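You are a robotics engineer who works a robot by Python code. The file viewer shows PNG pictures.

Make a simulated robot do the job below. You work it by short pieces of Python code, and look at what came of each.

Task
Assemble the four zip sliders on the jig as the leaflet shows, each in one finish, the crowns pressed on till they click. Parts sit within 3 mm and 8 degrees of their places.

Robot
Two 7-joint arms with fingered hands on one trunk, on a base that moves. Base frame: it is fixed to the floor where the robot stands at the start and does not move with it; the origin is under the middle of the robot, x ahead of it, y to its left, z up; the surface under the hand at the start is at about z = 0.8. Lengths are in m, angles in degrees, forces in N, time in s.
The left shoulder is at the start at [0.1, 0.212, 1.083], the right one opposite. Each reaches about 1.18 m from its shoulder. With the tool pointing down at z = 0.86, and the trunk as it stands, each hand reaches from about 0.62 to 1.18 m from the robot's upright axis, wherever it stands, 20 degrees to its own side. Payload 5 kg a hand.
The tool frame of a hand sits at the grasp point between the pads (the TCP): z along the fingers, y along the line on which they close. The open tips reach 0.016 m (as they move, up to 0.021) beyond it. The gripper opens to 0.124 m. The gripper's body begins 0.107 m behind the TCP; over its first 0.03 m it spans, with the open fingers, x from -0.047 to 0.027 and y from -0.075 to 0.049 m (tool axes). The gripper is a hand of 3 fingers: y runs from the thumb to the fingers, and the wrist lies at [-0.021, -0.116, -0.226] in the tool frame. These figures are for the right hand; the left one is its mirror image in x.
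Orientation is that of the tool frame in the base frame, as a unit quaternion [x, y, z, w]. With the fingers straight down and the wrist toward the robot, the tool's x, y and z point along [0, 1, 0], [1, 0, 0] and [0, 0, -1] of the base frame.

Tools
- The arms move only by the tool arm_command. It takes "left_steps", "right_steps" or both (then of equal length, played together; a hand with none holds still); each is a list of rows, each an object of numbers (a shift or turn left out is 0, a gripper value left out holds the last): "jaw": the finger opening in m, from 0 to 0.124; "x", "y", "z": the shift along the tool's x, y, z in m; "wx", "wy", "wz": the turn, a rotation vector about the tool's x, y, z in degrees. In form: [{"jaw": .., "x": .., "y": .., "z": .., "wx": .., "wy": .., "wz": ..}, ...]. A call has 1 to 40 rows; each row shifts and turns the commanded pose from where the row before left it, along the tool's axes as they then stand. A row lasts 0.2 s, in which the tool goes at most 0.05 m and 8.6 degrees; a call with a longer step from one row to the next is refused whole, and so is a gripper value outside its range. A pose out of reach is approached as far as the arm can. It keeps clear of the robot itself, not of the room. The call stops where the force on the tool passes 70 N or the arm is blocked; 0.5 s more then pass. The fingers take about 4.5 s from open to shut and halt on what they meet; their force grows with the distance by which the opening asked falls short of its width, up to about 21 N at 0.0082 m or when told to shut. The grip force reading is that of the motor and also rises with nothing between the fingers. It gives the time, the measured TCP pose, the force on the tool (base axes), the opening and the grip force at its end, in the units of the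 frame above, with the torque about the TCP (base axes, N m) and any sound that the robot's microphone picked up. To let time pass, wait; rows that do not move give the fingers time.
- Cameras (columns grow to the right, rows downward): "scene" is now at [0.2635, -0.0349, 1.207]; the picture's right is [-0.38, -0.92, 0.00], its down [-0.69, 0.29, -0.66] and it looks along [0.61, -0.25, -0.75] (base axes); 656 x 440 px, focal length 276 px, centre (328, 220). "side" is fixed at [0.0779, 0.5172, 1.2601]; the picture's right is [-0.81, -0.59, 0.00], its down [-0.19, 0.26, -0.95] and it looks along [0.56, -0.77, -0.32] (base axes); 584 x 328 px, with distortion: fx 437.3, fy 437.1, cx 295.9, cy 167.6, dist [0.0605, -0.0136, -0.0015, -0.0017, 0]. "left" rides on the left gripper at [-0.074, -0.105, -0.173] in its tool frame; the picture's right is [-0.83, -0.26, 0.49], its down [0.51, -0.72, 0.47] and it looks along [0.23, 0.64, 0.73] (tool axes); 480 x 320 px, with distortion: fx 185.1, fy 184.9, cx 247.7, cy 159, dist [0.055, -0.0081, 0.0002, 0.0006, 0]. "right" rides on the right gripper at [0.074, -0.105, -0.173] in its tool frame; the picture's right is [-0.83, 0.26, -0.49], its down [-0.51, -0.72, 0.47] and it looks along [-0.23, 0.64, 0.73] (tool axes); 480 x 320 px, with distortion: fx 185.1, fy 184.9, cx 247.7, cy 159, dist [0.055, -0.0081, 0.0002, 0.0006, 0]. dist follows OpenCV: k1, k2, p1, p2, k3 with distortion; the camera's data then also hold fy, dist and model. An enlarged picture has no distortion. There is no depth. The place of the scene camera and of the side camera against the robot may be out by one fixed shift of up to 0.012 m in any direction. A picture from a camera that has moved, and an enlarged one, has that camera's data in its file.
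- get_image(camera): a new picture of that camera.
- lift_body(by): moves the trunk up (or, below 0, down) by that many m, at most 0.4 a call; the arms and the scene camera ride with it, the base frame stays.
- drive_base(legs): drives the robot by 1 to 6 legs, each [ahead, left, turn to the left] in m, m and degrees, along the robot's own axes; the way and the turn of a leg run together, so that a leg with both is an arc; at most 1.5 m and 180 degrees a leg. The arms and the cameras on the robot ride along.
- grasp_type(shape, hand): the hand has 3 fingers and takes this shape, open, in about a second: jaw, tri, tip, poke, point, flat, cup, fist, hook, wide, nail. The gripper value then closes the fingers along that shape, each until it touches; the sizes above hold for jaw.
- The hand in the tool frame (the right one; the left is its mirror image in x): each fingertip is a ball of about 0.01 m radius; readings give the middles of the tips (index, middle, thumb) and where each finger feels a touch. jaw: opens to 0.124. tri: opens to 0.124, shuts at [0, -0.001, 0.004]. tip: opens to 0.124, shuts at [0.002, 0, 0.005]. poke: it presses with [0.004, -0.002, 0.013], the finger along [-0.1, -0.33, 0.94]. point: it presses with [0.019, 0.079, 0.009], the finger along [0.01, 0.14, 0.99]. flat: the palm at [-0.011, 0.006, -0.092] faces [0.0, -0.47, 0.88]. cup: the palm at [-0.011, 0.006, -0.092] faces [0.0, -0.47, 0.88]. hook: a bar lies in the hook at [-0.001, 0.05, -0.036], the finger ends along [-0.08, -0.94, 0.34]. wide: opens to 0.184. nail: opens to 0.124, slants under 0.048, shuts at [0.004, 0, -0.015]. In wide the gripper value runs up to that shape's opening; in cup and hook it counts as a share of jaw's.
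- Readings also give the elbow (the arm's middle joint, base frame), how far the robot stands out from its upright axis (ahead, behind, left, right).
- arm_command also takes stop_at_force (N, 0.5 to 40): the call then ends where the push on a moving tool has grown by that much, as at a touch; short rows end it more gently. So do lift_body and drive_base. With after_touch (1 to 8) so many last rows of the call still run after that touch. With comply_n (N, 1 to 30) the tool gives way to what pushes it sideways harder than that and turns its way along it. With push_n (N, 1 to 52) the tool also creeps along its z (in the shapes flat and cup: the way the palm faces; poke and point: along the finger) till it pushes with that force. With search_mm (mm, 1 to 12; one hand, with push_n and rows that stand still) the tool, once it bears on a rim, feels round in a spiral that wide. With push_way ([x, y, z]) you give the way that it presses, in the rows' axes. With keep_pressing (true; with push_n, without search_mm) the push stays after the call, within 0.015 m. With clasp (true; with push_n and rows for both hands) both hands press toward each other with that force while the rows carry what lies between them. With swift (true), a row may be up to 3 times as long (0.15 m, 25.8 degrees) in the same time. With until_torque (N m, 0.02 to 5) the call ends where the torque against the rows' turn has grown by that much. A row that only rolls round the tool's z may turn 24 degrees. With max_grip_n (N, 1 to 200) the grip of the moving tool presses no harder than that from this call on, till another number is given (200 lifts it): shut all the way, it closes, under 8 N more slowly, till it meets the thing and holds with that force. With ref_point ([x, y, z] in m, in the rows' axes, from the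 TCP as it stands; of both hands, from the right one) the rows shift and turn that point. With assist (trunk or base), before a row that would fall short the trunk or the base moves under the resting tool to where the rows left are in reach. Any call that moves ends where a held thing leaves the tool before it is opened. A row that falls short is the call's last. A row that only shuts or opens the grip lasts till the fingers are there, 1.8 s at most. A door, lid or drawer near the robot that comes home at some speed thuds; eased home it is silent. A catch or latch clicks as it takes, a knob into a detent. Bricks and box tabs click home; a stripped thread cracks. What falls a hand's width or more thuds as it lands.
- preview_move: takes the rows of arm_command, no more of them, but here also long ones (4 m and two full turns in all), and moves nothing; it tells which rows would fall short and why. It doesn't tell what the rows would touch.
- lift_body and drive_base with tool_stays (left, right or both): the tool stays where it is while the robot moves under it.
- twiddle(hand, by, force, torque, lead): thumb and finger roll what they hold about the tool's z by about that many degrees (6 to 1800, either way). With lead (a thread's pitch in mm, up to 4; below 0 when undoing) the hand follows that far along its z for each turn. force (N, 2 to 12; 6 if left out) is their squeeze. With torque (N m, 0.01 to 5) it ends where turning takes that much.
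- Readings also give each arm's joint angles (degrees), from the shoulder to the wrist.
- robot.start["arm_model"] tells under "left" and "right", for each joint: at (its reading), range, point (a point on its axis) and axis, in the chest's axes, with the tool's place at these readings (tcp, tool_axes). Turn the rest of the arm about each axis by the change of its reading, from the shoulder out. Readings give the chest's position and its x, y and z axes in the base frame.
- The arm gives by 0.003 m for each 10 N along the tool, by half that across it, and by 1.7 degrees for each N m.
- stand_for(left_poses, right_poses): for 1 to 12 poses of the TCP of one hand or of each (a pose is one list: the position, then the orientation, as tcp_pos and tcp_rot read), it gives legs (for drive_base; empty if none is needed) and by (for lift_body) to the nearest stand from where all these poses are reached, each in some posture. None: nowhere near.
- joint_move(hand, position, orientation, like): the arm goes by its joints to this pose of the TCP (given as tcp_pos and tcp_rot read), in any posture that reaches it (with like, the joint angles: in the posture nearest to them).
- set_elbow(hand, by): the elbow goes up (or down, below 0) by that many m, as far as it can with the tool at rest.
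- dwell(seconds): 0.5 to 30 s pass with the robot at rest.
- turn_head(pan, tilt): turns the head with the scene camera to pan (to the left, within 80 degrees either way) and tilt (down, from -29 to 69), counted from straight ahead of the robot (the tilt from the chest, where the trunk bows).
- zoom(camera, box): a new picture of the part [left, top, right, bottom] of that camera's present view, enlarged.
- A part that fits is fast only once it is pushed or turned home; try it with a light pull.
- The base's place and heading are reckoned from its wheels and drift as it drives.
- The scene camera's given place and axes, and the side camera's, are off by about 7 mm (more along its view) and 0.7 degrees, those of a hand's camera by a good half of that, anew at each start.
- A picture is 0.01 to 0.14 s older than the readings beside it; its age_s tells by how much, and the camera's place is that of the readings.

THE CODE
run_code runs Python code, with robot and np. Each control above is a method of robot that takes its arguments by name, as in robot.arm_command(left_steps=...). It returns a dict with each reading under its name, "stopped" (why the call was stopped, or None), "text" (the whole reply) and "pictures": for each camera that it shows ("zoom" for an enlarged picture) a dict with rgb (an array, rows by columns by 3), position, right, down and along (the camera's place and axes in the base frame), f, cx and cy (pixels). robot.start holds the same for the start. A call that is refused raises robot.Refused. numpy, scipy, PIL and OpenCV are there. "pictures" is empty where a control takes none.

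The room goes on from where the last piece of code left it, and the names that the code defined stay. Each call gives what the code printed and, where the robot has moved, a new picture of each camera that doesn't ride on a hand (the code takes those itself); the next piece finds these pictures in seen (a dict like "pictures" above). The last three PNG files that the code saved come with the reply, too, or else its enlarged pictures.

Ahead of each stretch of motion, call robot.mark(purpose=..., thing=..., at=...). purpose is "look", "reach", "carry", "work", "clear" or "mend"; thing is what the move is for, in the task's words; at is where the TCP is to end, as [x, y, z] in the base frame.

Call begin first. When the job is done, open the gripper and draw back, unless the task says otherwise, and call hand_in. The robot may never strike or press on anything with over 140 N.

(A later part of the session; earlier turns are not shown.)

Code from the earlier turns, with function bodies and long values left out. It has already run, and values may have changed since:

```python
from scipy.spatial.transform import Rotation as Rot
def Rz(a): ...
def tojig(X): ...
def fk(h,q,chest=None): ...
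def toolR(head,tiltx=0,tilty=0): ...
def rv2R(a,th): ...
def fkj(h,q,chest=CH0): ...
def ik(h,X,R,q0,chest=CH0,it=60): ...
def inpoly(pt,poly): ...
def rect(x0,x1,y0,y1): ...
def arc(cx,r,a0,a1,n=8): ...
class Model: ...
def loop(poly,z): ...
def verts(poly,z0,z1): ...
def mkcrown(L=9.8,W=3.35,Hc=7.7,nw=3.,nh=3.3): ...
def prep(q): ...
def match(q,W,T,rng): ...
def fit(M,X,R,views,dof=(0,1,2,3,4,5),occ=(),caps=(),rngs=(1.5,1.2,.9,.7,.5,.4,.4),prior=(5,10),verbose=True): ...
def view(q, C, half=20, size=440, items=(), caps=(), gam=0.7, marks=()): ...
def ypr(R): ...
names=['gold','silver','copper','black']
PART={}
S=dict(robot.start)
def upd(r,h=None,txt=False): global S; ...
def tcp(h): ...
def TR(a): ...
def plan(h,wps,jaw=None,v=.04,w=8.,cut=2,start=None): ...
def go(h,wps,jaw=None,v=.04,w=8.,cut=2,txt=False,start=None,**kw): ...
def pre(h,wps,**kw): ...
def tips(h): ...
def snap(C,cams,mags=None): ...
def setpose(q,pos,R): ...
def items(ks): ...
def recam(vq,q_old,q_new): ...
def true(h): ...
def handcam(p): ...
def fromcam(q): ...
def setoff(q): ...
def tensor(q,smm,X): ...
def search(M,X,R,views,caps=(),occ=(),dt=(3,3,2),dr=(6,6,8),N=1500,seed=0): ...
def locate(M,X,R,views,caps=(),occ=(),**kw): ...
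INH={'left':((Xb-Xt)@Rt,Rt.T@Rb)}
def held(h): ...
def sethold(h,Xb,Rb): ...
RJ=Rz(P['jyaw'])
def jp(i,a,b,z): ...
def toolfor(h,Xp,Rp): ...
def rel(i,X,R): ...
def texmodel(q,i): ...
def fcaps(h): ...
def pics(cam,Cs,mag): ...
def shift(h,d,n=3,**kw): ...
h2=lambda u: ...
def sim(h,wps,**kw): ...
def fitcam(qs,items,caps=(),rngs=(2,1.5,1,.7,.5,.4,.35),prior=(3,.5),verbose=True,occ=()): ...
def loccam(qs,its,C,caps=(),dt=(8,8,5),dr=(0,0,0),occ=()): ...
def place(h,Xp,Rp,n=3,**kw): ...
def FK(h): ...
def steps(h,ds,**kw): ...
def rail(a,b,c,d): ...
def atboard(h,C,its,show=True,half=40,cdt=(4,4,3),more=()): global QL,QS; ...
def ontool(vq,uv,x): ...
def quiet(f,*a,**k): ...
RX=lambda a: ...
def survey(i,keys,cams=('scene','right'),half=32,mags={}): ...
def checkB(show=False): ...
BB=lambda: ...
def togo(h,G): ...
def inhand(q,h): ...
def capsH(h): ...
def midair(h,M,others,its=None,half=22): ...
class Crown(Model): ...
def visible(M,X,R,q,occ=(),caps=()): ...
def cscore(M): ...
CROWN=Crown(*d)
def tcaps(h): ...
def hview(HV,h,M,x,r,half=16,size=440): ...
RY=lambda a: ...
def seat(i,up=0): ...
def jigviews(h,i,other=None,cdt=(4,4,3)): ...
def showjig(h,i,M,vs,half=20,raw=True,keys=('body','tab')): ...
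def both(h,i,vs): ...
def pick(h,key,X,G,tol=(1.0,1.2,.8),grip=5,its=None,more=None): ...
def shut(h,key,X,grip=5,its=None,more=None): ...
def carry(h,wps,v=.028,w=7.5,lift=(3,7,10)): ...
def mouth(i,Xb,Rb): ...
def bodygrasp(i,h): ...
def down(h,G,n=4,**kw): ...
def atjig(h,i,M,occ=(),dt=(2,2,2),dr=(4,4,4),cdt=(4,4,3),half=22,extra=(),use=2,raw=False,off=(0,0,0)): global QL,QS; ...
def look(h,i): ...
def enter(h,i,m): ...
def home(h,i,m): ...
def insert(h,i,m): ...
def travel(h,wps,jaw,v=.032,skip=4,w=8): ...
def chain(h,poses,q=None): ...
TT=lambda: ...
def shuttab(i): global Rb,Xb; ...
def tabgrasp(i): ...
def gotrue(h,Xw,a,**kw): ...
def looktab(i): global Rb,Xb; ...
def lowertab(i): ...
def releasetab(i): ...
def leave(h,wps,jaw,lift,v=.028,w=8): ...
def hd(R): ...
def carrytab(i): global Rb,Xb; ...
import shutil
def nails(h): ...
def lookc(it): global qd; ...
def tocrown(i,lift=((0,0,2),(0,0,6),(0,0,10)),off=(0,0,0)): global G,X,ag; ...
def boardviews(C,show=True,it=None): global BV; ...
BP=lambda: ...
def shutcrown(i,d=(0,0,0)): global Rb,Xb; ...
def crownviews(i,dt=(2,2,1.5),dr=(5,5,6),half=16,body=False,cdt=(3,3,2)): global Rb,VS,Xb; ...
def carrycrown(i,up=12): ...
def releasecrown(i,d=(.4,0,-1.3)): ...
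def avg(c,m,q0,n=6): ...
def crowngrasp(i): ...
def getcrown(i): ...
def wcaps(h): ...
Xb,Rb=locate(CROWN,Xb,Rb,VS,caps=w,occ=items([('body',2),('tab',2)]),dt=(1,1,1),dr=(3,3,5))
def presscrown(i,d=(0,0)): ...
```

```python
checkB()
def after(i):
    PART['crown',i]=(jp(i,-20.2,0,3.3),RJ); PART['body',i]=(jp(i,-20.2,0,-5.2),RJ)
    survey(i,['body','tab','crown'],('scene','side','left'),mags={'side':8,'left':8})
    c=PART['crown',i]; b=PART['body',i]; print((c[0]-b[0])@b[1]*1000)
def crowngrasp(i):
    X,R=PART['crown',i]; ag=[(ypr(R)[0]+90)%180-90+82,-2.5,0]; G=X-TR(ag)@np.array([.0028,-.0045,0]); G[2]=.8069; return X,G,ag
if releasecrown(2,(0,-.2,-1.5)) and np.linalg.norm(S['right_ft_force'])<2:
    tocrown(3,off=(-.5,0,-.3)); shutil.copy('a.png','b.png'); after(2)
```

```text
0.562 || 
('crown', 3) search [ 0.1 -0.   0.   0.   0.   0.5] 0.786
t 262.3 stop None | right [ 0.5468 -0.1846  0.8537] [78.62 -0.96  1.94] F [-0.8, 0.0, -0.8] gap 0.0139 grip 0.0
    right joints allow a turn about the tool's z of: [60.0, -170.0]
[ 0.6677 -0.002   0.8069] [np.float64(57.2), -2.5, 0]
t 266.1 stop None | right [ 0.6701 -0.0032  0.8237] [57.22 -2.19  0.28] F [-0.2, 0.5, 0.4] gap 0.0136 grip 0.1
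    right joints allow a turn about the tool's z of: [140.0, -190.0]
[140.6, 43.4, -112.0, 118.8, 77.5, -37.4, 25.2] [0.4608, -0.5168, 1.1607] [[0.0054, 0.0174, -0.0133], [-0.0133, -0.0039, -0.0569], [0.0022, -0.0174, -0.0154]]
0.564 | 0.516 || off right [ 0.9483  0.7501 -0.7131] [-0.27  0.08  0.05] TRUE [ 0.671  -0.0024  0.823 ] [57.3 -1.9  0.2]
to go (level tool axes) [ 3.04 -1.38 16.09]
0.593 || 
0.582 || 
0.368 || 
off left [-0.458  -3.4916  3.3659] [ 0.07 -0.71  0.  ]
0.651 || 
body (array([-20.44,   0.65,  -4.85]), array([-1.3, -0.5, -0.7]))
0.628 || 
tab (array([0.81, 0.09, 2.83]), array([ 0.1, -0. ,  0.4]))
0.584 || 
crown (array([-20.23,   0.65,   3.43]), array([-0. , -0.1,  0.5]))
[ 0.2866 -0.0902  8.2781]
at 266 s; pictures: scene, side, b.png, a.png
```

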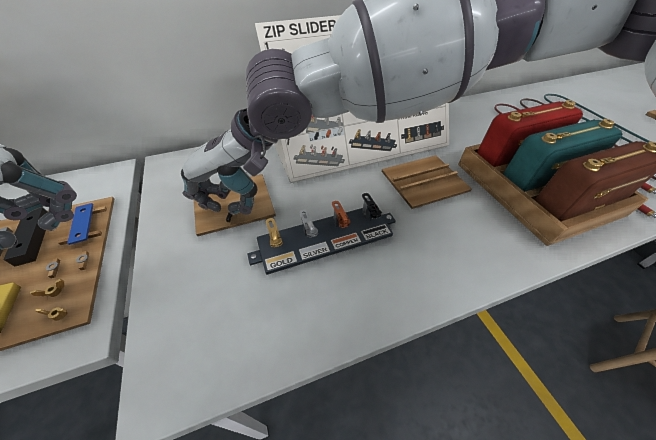

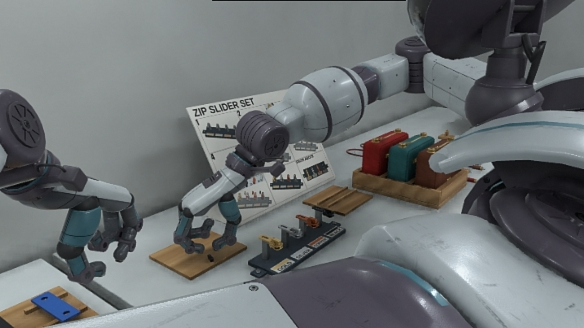

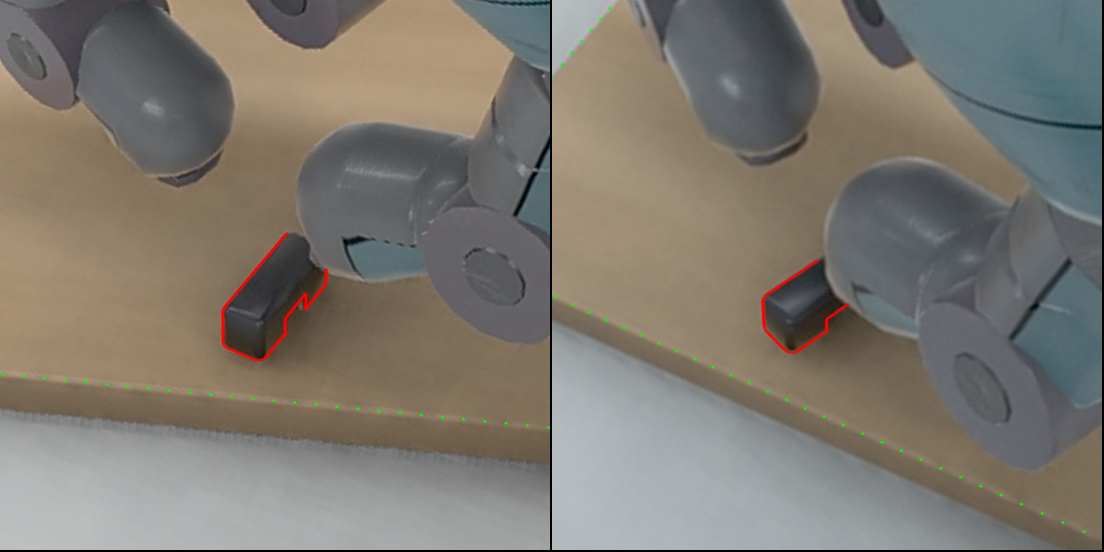

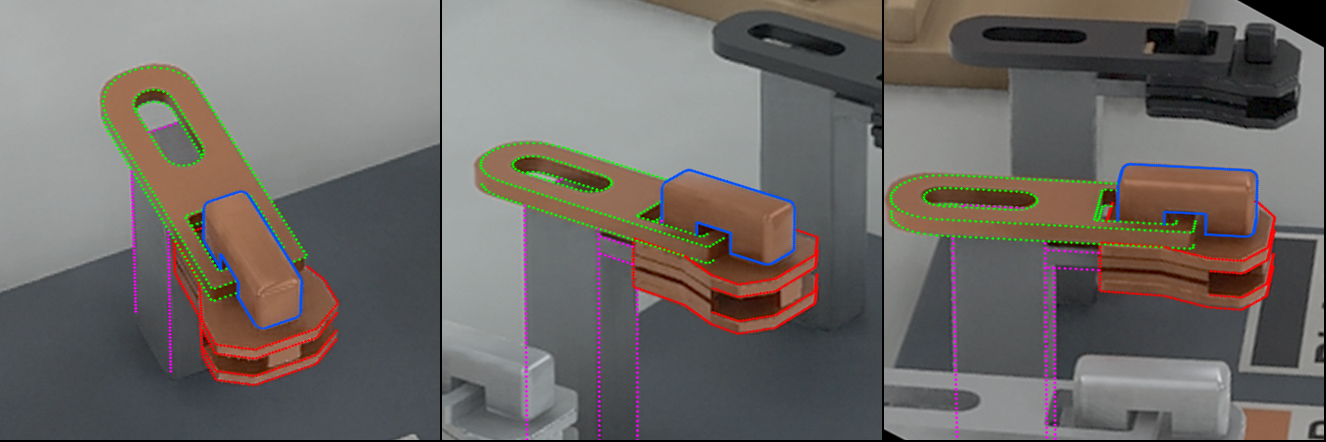

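```python
survey(3,['body','tab'],('scene','side','left'),mags={'side':8,'left':8}); shutil.copy('a.png','b.png')
getcrown(3)
```

```text
0.604 || 
0.576 || 
0.338 || 
off left [-0.3607 -3.4892  3.4652] [ 0.09 -0.66  0.  ]
0.481 || 
body (array([-20.18,  -0.41,  -5.25]), array([ 0.1, -1. ,  1.3]))
0.663 || 
tab (array([0.82, 0.09, 2.76]), array([ 1. , -0.3,  0.6]))
search [0.3 0.1 0.  0.  0.  0.2] 0.589
t 267.4 stop None | right [ 0.6659 -0.0013  0.8071] [57.11 -2.19  0.29] F [-0.1, 0.4, 0.3] gap 0.0136 grip 0.1
    right joints allow a turn about the tool's z of: [140.0, -190.0]
0.651 | 0.519 || off right [ 1.3189  0.0466 -0.6137] [-0.06 -0.37 -0.12] TRUE [ 0.6672 -0.0013  0.8065] [57.  -2.3 -0.1]
to go (level tool axes) [-0.83 -0.31 -0.41]
t 268.9 stop None | right [ 0.6657 -0.0012  0.8075] [57.22 -2.19  0.28] F [0.7, -0.4, 2.0] gap 0.0006 grip 5.1
    left_mean force: [0.02, -0.06, -0.13]
    right_mean force: [0.16, -0.43, 1.01]
    right_touch: [[0.0062, 0.0015, -0.0078], -, [0.0055, -0.0056, -0.0082]]
    right joints allow a turn about the tool's z of: [140.0, -190.0]
[[0.0066, 0.0083, -0.014], [-0.0135, -0.0048, -0.0656], [0.0024, -0.0115, -0.0171]]
0.613 | 0.517 || off right [ 1.4877 -0.4493 -0.4815] [ 0.03 -0.11  0.22] TRUE [ 0.6672 -0.0016  0.807 ] [57.4 -2.3  0.2]
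0.585 || 
0.402 || 
search [ 0.2 -0.6 -0.1 -4.8  0.7 -5.6] 0.482
fit n [65, 52, 73, 66] med 0.065 moved [-0.012   0.068  -0.0113] [-0.1 -0.1  1. ]
in hand [ 1.9618 -4.9483 -1.9091] part ypr [-29.3   0.5  -4.9]
at 269 s; pictures: scene, side, b.png, a.png
```

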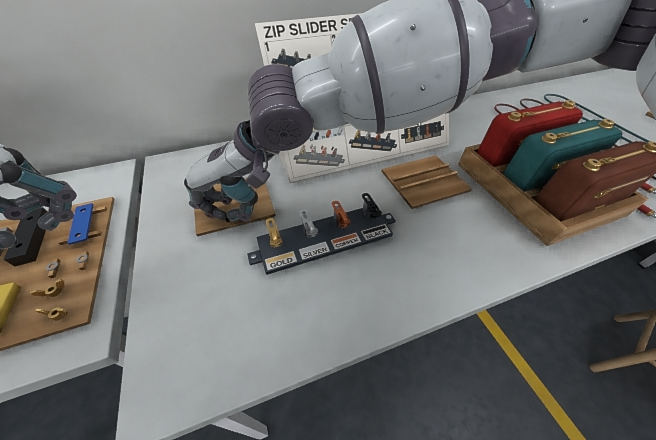

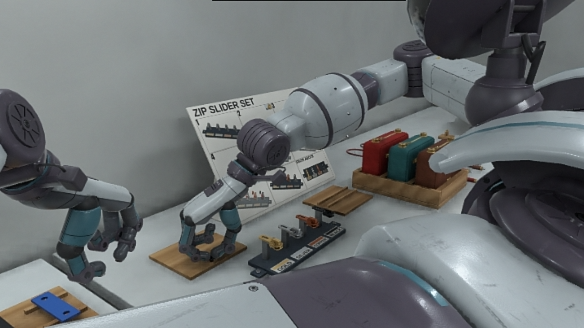

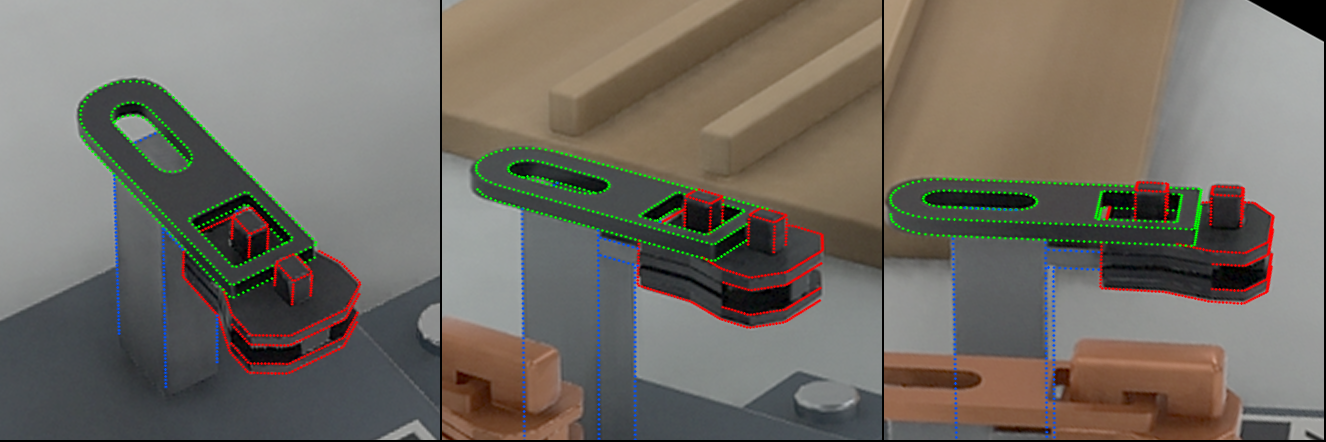

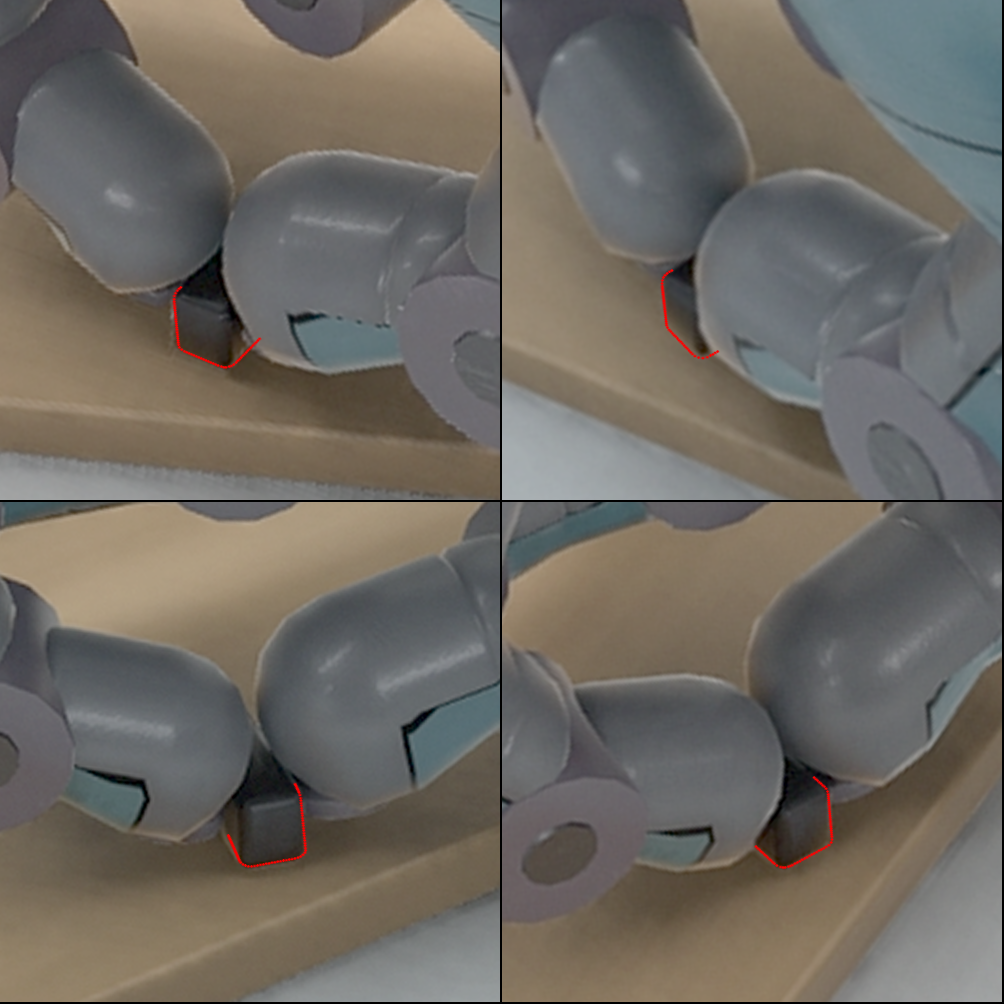

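```python
INH['right']=(INH['right'][0],INH['right'][1]@RX(2.0)@RY(-1.5))
carrycrown(3,up=13.5)
```

```text
[ 0.5442 -0.2452  0.8654] [84.5133 -5.0794  1.415 ]
t 273.3 stop None | right [ 0.5452 -0.2462  0.865 ] [84.32 -4.87  1.27] F [-0.7, -0.8, 0.2] gap 0.0005 grip 5.6
    right_touch: [[0.0066, 0.0026, -0.0083], -, [0.006, -0.0051, -0.0067]]
    right joints allow a turn about the tool's z of: [70.0, -160.0]
[[0.0066, 0.0083, -0.014], [-0.0124, -0.0039, -0.0683], [0.0024, -0.0115, -0.0171]] [138.3, 79.0, -103.2, 125.3, 121.7, -56.9, -47.9] [0.2256, -0.6735, 1.0977]
0.558 || 
off right [-1.4972  0.6076  0.7432] [-0.15 -0.33 -0.1 ]
0.733 || 
0.623 || 
0.501 || 
0.587 || 
0.555 || 
HAND (array([-20.42,  -0.9 ,  16.53]), array([-0.3, -0.5, -0.3])) 
CROWN (array([-20.36,  -0.59,  15.48]), array([-0.7,  4.4, -4.4])) 
BODY (array([-20.03,  -0.58,  -5.09]), array([ 1. , -0.9, -1.3])) crown in body [ 0.   -0.49 20.57]
at 273 s; pictures: scene, side, a.png
```

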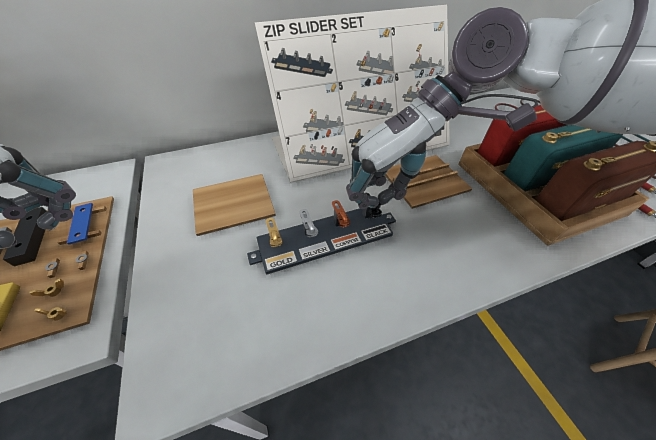

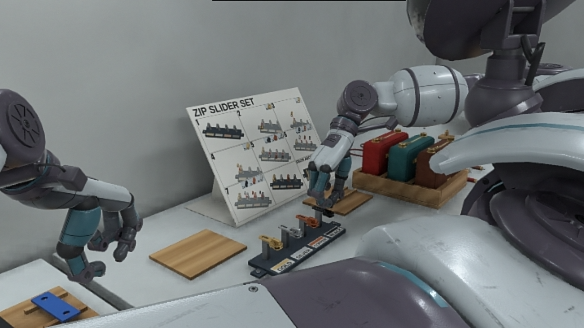

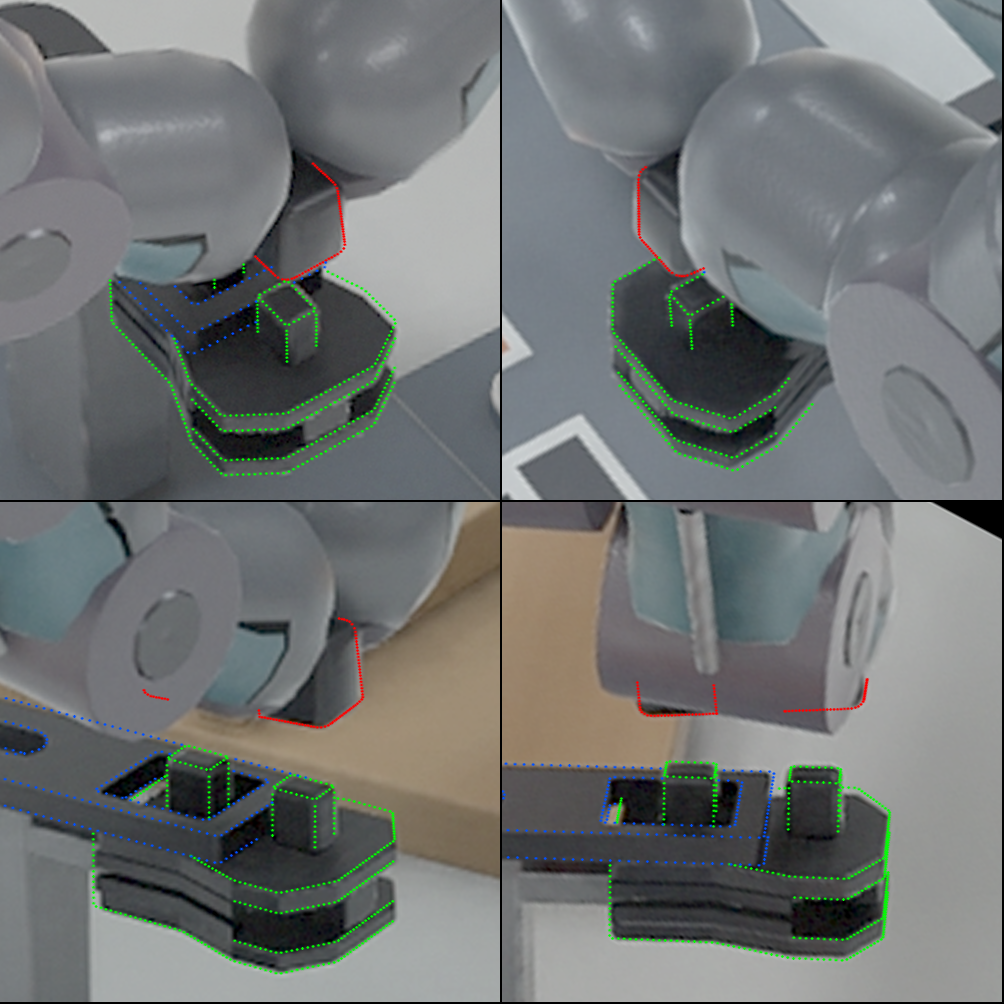

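```python
w=wcaps('right')
for sd in (0,1):
    x,r=quiet(locate,CROWN,Xb,Rb,VS[:3],caps=w,occ=items([('body',3),('tab',3)]),dt=(1,1,1),dr=(4,4,6),seed=sd); print(rel(3,x,r))
sethold('right',Xb,Rb); PART['body',3]=crownviews.B
if np.abs(rel(3,x,r)[1]-rel(3,Xb,Rb)[1]).max()<3:
    place('right',jp(3,-20.15,-.45,9.5),RJ@Rz(np.radians(.5))@RY(.3)@RX(-.7),n=5); print(S['right_fingertips'])
    crownviews(3,half=17,dt=(1,1,1),dr=(3,3,4))
```

```text
0.547 || 
(array([-20.53,  -0.64,  15.36]), array([-1.4,  5.8, -4.1]))
0.548 || 
(array([-20.55,  -0.71,  15.34]), array([-1.8,  6.1, -4.3]))
in hand [ 1.9045 -4.728  -0.8435] part ypr [-2.8  4.4 -4.4]
t 274.6 stop None | right [ 0.544  -0.2439  0.8588] [86.08 -9.27 -2.67] F [0.9, 0.4, -0.6] gap 0.0005 grip 5.1
    right_touch: [[0.006, 0.0023, -0.0074], -, [0.0058, -0.0056, -0.0066]]
    right joints allow a turn about the tool's z of: [60.0, -160.0]
[[0.0066, 0.0083, -0.014], [-0.0124, -0.0039, -0.0683], [0.0024, -0.0115, -0.0171]]
0.541 || 
off right [-0.1135 -0.5424  1.3481] [-0.27 -0.28 -0.05]
0.736 || 
0.621 || 
0.493 || 
0.4 || 
0.589 || 
HAND (array([-20.12,   0.5 ,   9.4 ]), array([ 0.9,  0.4, -0.4])) 
CROWN (array([-20.14,   0.79,   9.  ]), array([1. , 0.7, 3.1])) 
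BODY (array([-20.  ,  -0.55,  -5.1 ]), array([ 1.1, -1.4, -1. ])) crown in body [ 0.22  1.09 14.13]
at 275 s; pictures: scene, side, a.png
```

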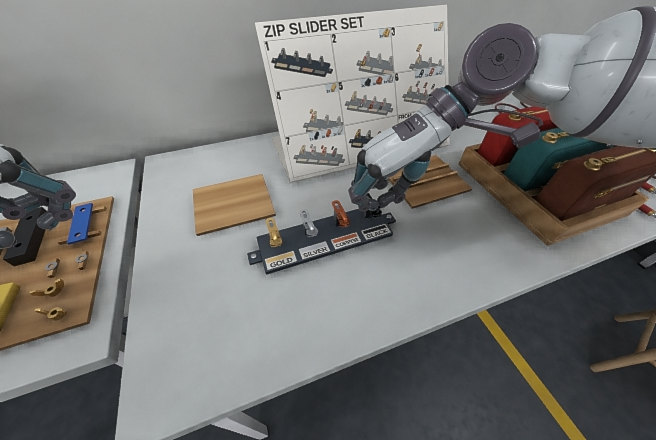

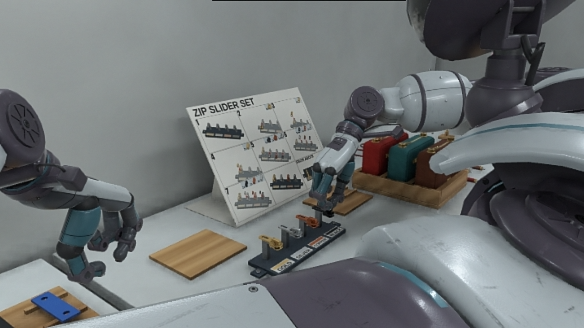

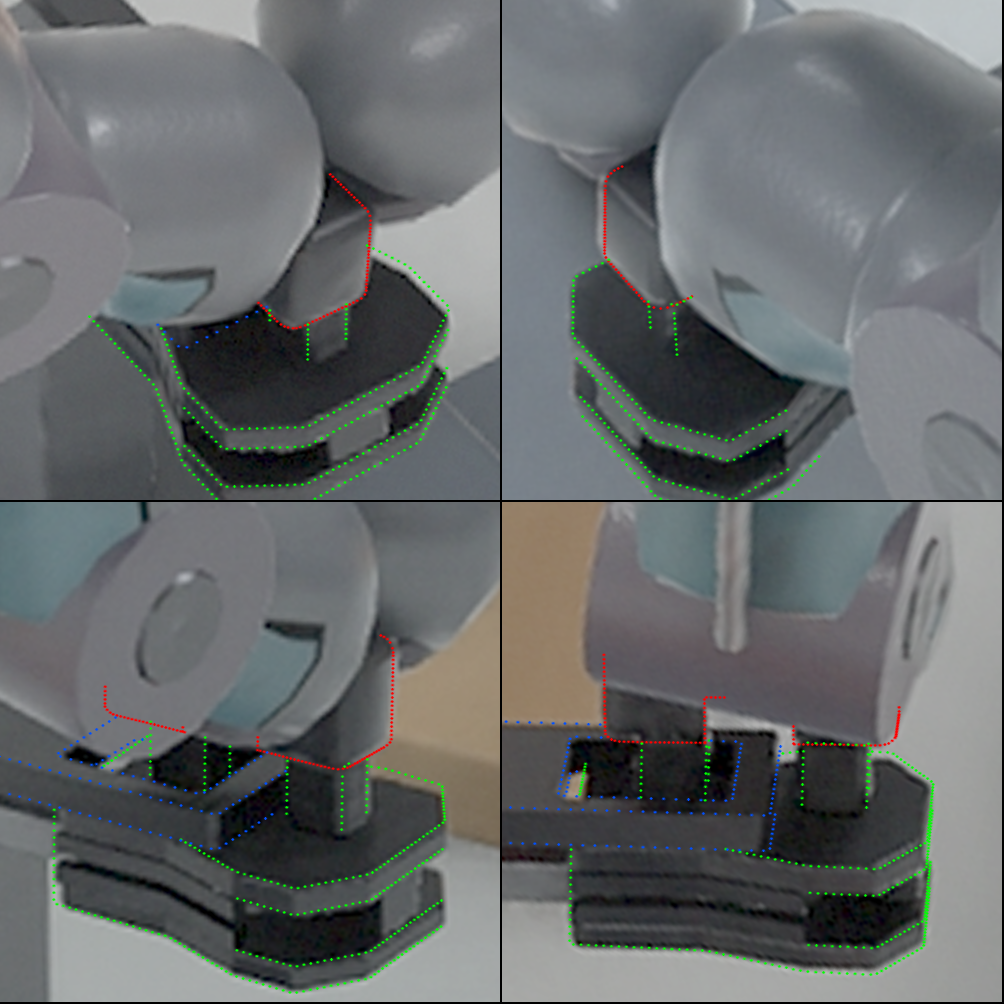

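```python
sethold('right',Xb,Rb)
steps('right',[(-.05,-.55,-.1),(-.05,-.5,-.2),(0,0,-.5),(0,0,-.6),(0,0,-.4)],stop_at_force=2); print(S['right_fingertips'])
crownviews(3,half=16,dt=(1,1,1),dr=(3,3,3))
```

```text
in hand [ 1.9596 -4.4992 -0.4071] part ypr [-1.2  0.7  3.1]
t 275.9 stop None | right [ 0.5441 -0.2455  0.8596] [86.08 -9.27 -2.67] F [-0.5, 0.1, 0.0] gap 0.0 grip 5.0
    right_touch: [[0.0047, 0.0021, -0.0079], -, [0.0027, -0.0049, -0.007]]
    right joints allow a turn about the tool's z of: [60.0, -160.0]
fk [-0.5 -1.2 -0.7]
[[0.0056, 0.0088, -0.0135], [-0.0135, -0.0032, -0.069], [0.0035, -0.0119, -0.0161]]
0.555 || 
off right [-0.5571 -0.1388 -0.1965] [-0.24 -0.25 -0.07]
0.741 || 
0.62 || 
0.494 || 
0.42 || 
0.59 || 
HAND (array([-20.44,  -0.41,   8.26]), array([1. , 0.7, 3.1])) 
CROWN (array([-20.11,  -0.3 ,   8.25]), array([ 0.8, -0.4,  4.2])) 
BODY (array([-19.88,  -0.67,  -5.13]), array([ 1.6, -0.9, -1.3])) crown in body [-0.    0.08 13.38]
at 276 s; pictures: scene, side, a.png
```

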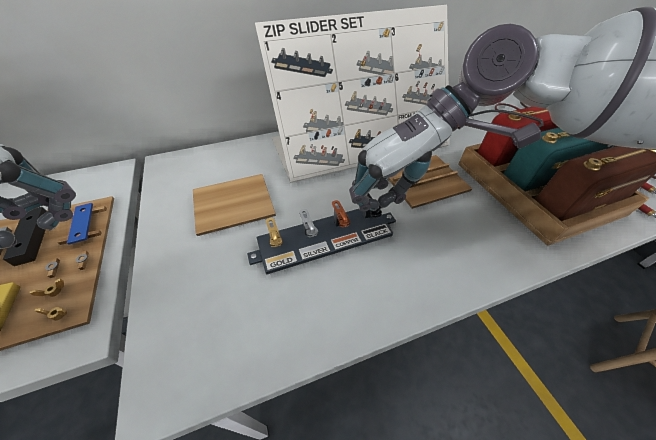

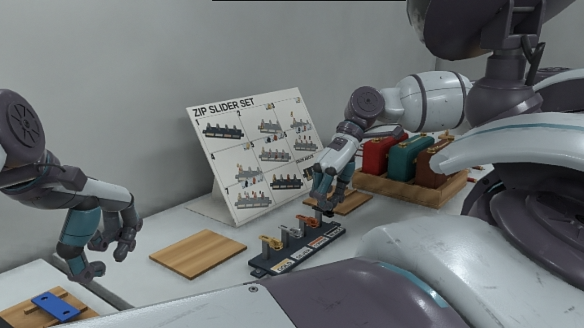

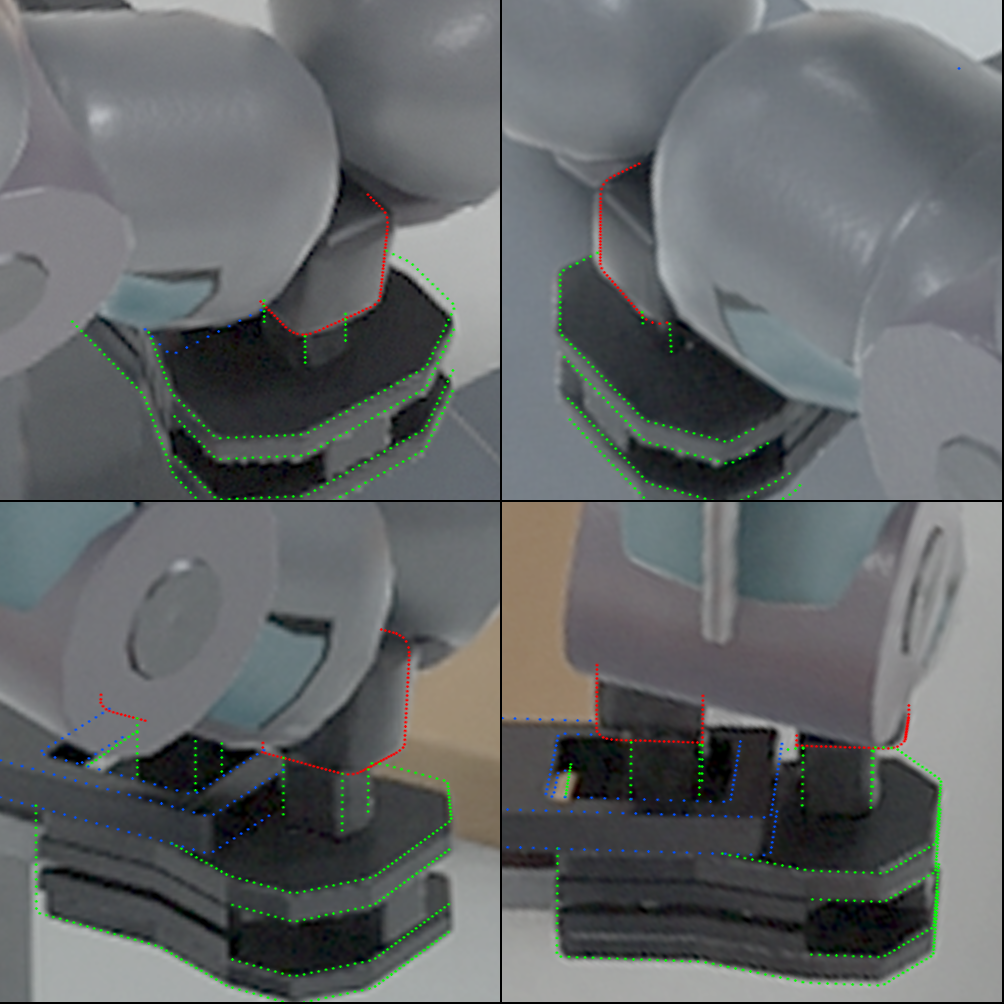

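```python
sethold('right',Xb,Rb)
robot.mark(purpose='work',thing='black crown',at=(tcp('right')[0]-[0,0,.006]).tolist())
steps('right',[(0,0,-.8)]*2+[(0,.15,-1)]*2+[(0,0,-1)]*6,stop_at_force=6); print(S['right_fingertips'])
crownviews(3,half=16,dt=(1,1,2.5),dr=(5,4,3))
```

```text
in hand [ 1.6315 -4.3734 -0.3605] part ypr [-1.3 -0.4  4.2]
t 278.1 stop stopped in row 9 (right hand): the force on the tool changed by as much as was asked; the commanded pose now lies on the row's line, as far along as the tool got | right [ 0.5444 -0.2466  0.8525] [86.07 -9.16 -2.68] F [0.2, 0.2, 2.4] gap 0.0 grip 5.1
    right_touch: [[0.0053, 0.0016, -0.0072], -, [0.0026, -0.004, -0.0068]]
    right joints allow a turn about the tool's z of: [60.0, -160.0]
    stopped in row 9 (right hand): the force on the tool changed by as much as was asked; the commanded pose now lies on the row's line, as far along as the tool got
fk [-0.2 -0.7 -5.7]
[[0.0056, 0.0088, -0.0135], [-0.0135, -0.0032, -0.069], [0.0035, -0.0119, -0.0161]]
0.54 || 
off right [-0.6604  0.4771  1.5702] [-0.18 -0.18 -0.07]
0.756 || 
0.652 || 
0.498 || 
0.477 || 
0.672 || 
HAND (array([-19.9 ,  -0.77,   2.92]), array([ 0.8, -0.3,  4.2])) 
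CROWN (array([-20.39,  -0.34,   3.78]), array([ 3.5, -5.1,  5.2])) 
BODY (array([-19.94,  -0.67,  -4.98]), array([ 4.9, -2.8, -2.5])) crown in body [ 0.01 -0.02  8.78]
at 278 s; pictures: scene, side, a.png
```

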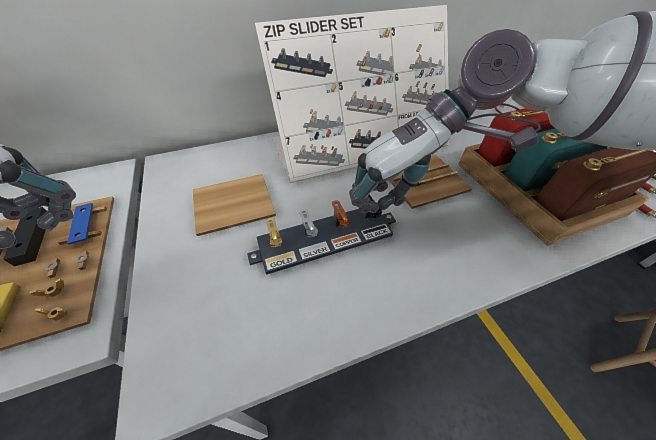

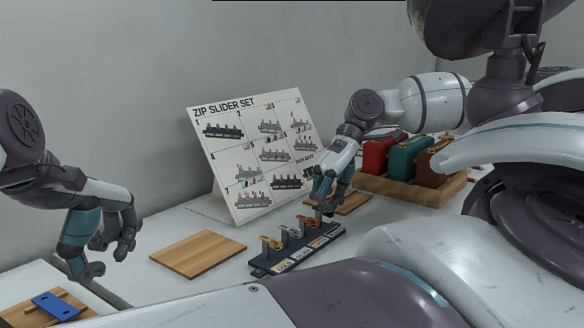

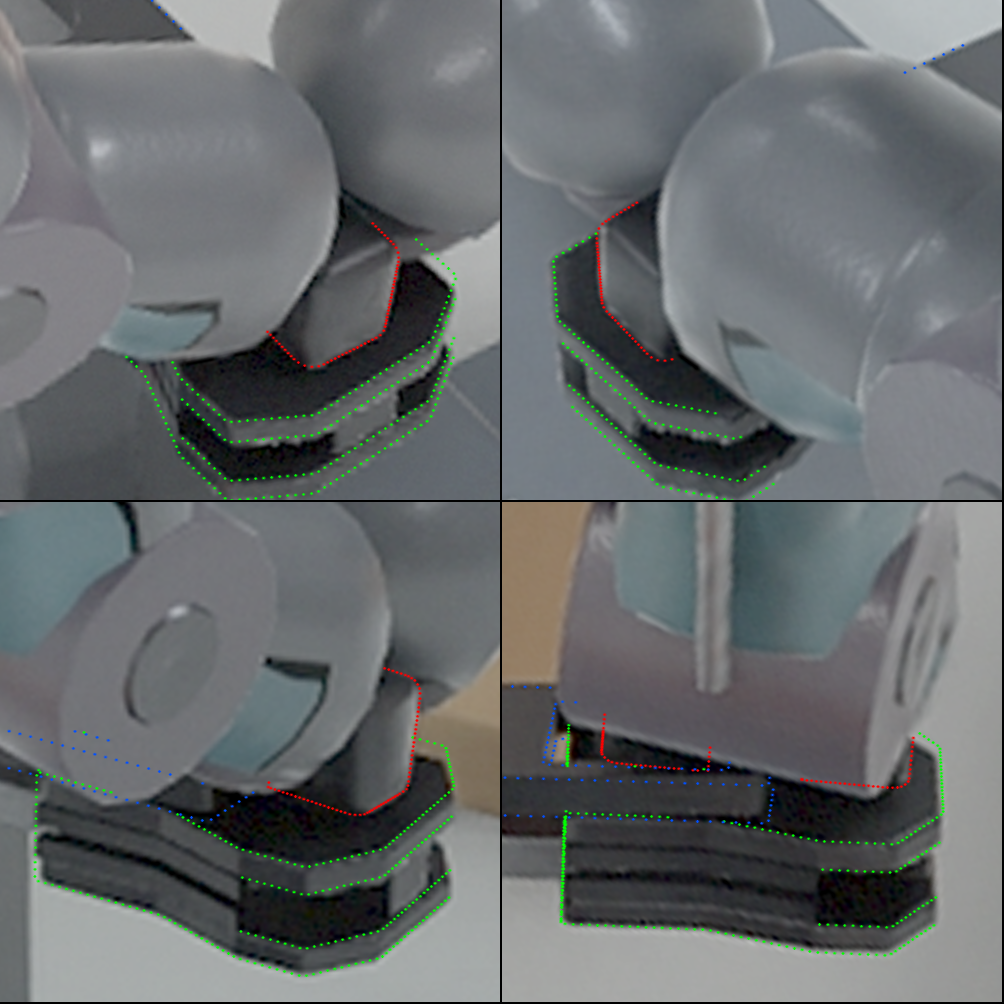

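```python
sethold('right',Xb,Rb)
Rt=true('right')[1]
place('right',Xb+RJ@np.array([.2,.2,0])/1000,RJ@Rz(np.radians(1.0))@RY(-2.0)@RX(.3),n=6,push_n=6,push_way=[float(k) for k in Rt.T@[0,0,-1]]); print(S['right_fingertips'])
crownviews(3,half=16,dt=(1.5,1.5,2),dr=(5,4,4))
```

```text
in hand [ 2.0938 -3.8306 -1.17  ] part ypr [ 1.4 -5.1  5.2]
t 279.5 stop None | right [ 0.5449 -0.2474  0.8522] [83.12 -4.14 -0.1 ] F [-1.5, 0.3, 7.0] gap 0.0006 grip 5.3
    right_touch: [[0.0047, 0.0015, -0.0078], -, [0.0049, -0.0047, -0.0078]]
    right joints allow a turn about the tool's z of: [60.0, -160.0]
    heard: snap
[[0.0056, 0.0088, -0.0135], [-0.0135, -0.0032, -0.069], [0.0035, -0.0119, -0.0161]]
0.56 || 
off right [-0.8741  0.8117  0.6624] [-0.19 -0.58 -0.02]
0.75 || 
0.645 || 
0.498 || 
0.514 || 
0.684 || 
HAND (array([-20.23,  -0.63,   2.99]), array([ 1.2, -2.5,  0.4])) 
CROWN (array([-20.25,  -0.74,   3.65]), array([ 1.1, -4.2,  1.5])) 
BODY (array([-19.69,  -0.35,  -5.3 ]), array([ 4.9, -1.8,  0.5])) crown in body [-0.31 -0.26  8.96]
at 280 s; pictures: scene, side, a.png
```

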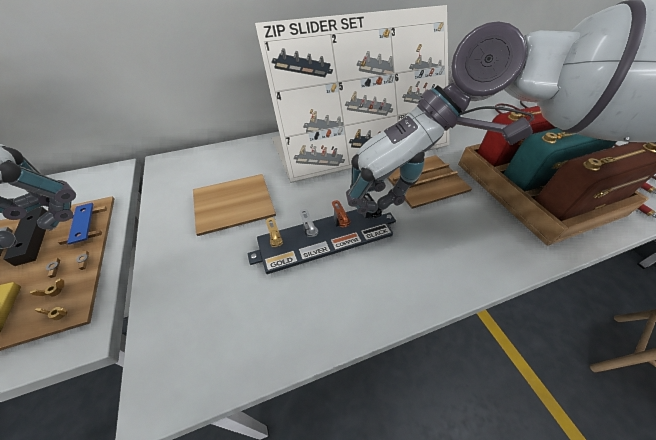

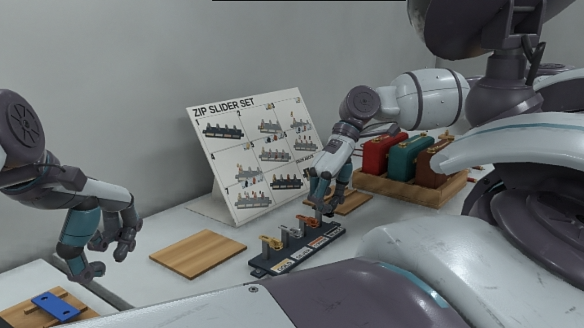

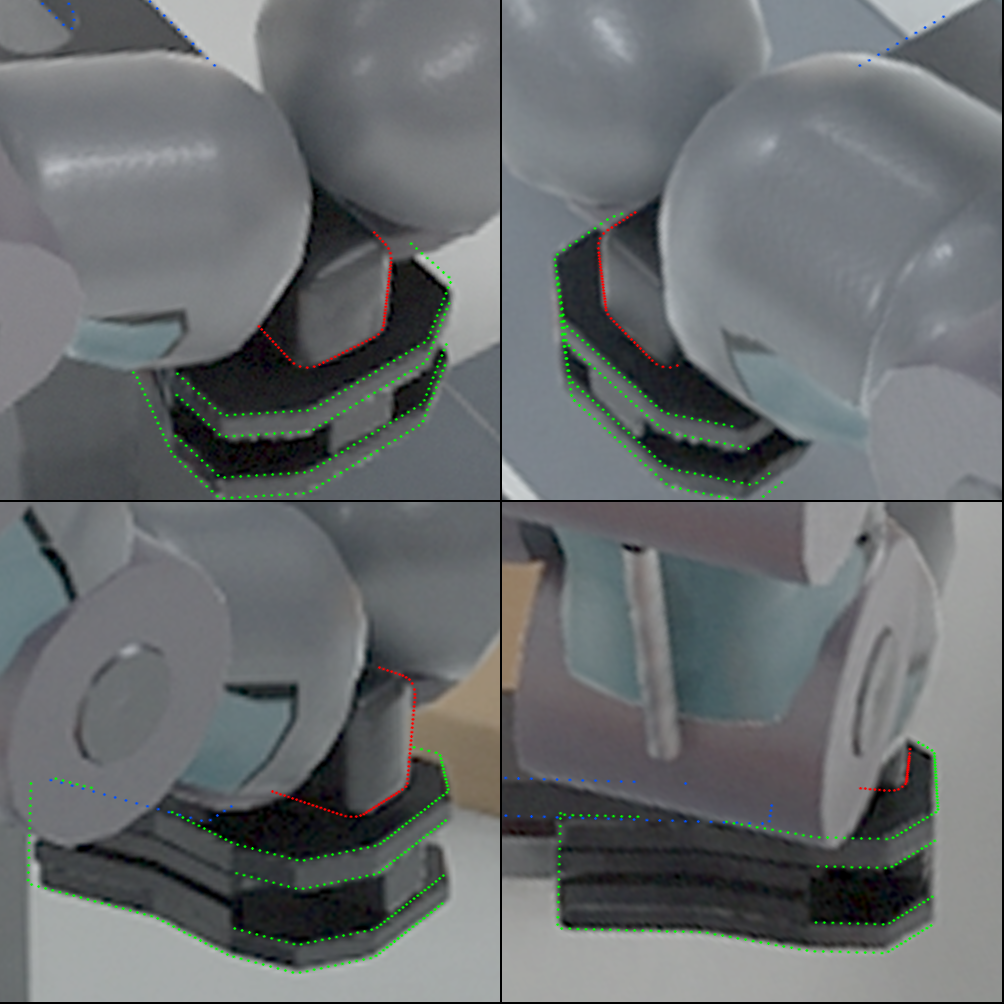

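```python
sethold('right',Xb,Rb); PART['body',3]=crownviews.B
Xt,Rt=true('right'); rows=[]; C0=Xb.copy(); R0=Rt.copy(); n=7
for k in np.arange(1,n+1)/n:
    Rk=Rz(np.radians(-3*k))@R0; Xk=C0+RJ@np.array([-.1,.5,6.0])/1000*k-Rk@INH['right'][0]
    rows.append(dict(zip(('x','y','z','wx','wy','wz'),map(float,np.concatenate([Rt.T@(Xk-Xt),np.degrees(Rot.from_matrix(Rt.T@Rk).as_rotvec())]))))); Xt,Rt=Xk,Rk
upd(robot.arm_command(right_steps=rows+[{}]*3),'right'); print(S['right_fingertips'])
crownviews(3,half=16,dt=(1.5,1.5,3),dr=(4,4,4))
```

```text
in hand [ 2.1014 -3.8932 -1.8276] part ypr [-1.  -4.2  1.5]
t 281.6 stop None | right [ 0.5449 -0.2476  0.8553] [79.77 -3.79  0.11] F [-0.1, 0.4, -4.9] gap 0.0 grip 4.7
    left_mean force: [0.02, -0.09, 0.31]
    right_mean force: [0.14, 0.55, -4.61]
    right_touch: [[0.0029, 0.0033, -0.0059], -, [0.008, -0.0062, -0.0061]]
    right joints allow a turn about the tool's z of: [60.0, -160.0]
[[0.0064, 0.0085, -0.0131], [-0.0135, -0.0032, -0.069], [0.0035, -0.0119, -0.0161]]
0.552 || 
off right [-0.4796  0.8528 -0.167 ] [-0.1  -0.42 -0.05]
0.746 || 
0.65 || 
0.506 || 
0.559 || 
0.653 || 
HAND (array([-20.06,  -0.73,   5.95]), array([-2.2, -3.8,  1.3])) 
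CROWN (array([-20.13,  -0.08,   4.63]), array([ 1.2, -3.8,  2.6])) 
BODY (array([-19.69,  -0.12,  -4.44]), array([ 2.2, -1.1,  1. ])) crown in body [-0.27  0.22  9.07]
at 282 s; pictures: scene, side, a.png
```

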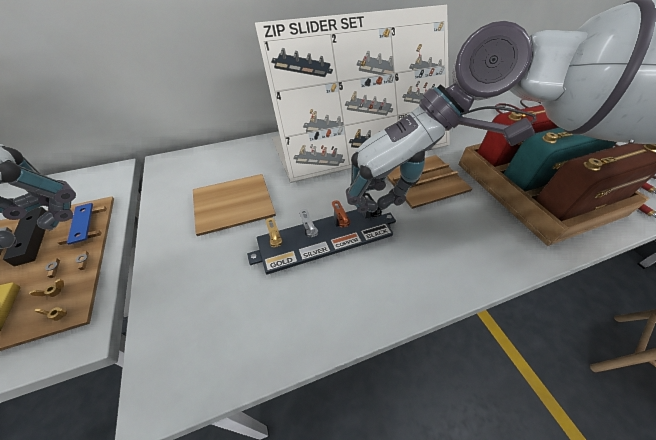

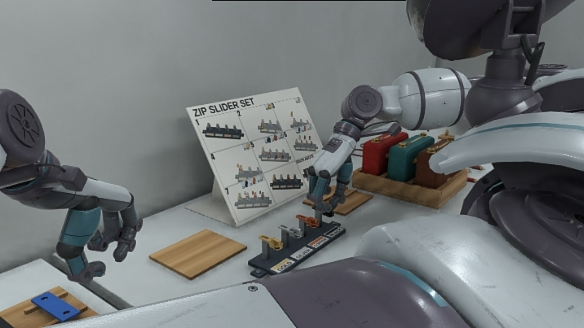

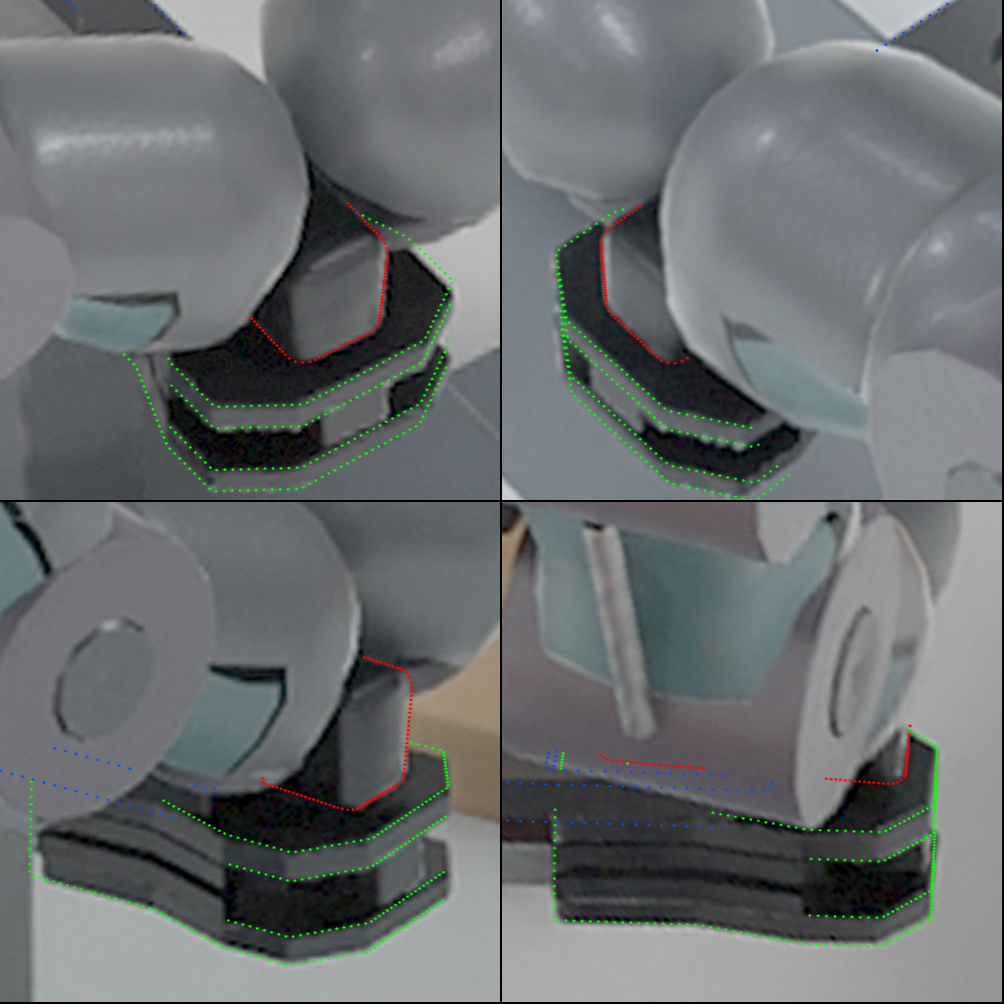

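```python
print(releasecrown(3,(0,0,-2.0)))
after(0); shutil.copy('a.png','b.png'); after(1)
```

```text
t 283.5 stop None | right [ 0.545  -0.2476  0.8553] [79.77 -3.79  0.11] F [-0.6, 0.2, -0.3] gap 0.0134 grip 0.0
    right joints allow a turn about the tool's z of: [60.0, -160.0]
True
0.633 || 
0.603 || 
0.415 || 
off left [-2.4502 -4.0577  3.6432] [ 0.16 -1.07  0.02]
0.667 || 
body (array([-20.38,   0.42,  -4.6 ]), array([-1.1, -1.7,  0. ]))
0.534 || 
tab (array([-0.2 , -0.45,  2.39]), array([ 1.1, -0. ,  0.5]))
0.559 || 
crown (array([-20.23,   0.62,   3.42]), array([-3. , -1.2,  3.8]))
[0.3827 0.2125 8.009 ]
0.604 || 
0.59 || 
0.401 || 
off left [-2.1671 -4.0504  3.5016] [ 0.15 -0.99 -0.01]
0.682 || 
body (array([-21.61,  -0.12,  -4.54]), array([ 1.1, -1.6, -0.1]))
0.477 || 
tab (array([-0.2 ,  0.62,  2.91]), array([-1.2,  0.1, -3.1]))
0.47 || 
crown (array([-21.7 ,  -0.16,   3.86]), array([ 1.4, -1.9,  0.7]))
[ 0.1452 -0.0501  8.4062]
at 284 s; pictures: scene, side, b.png, a.png
```

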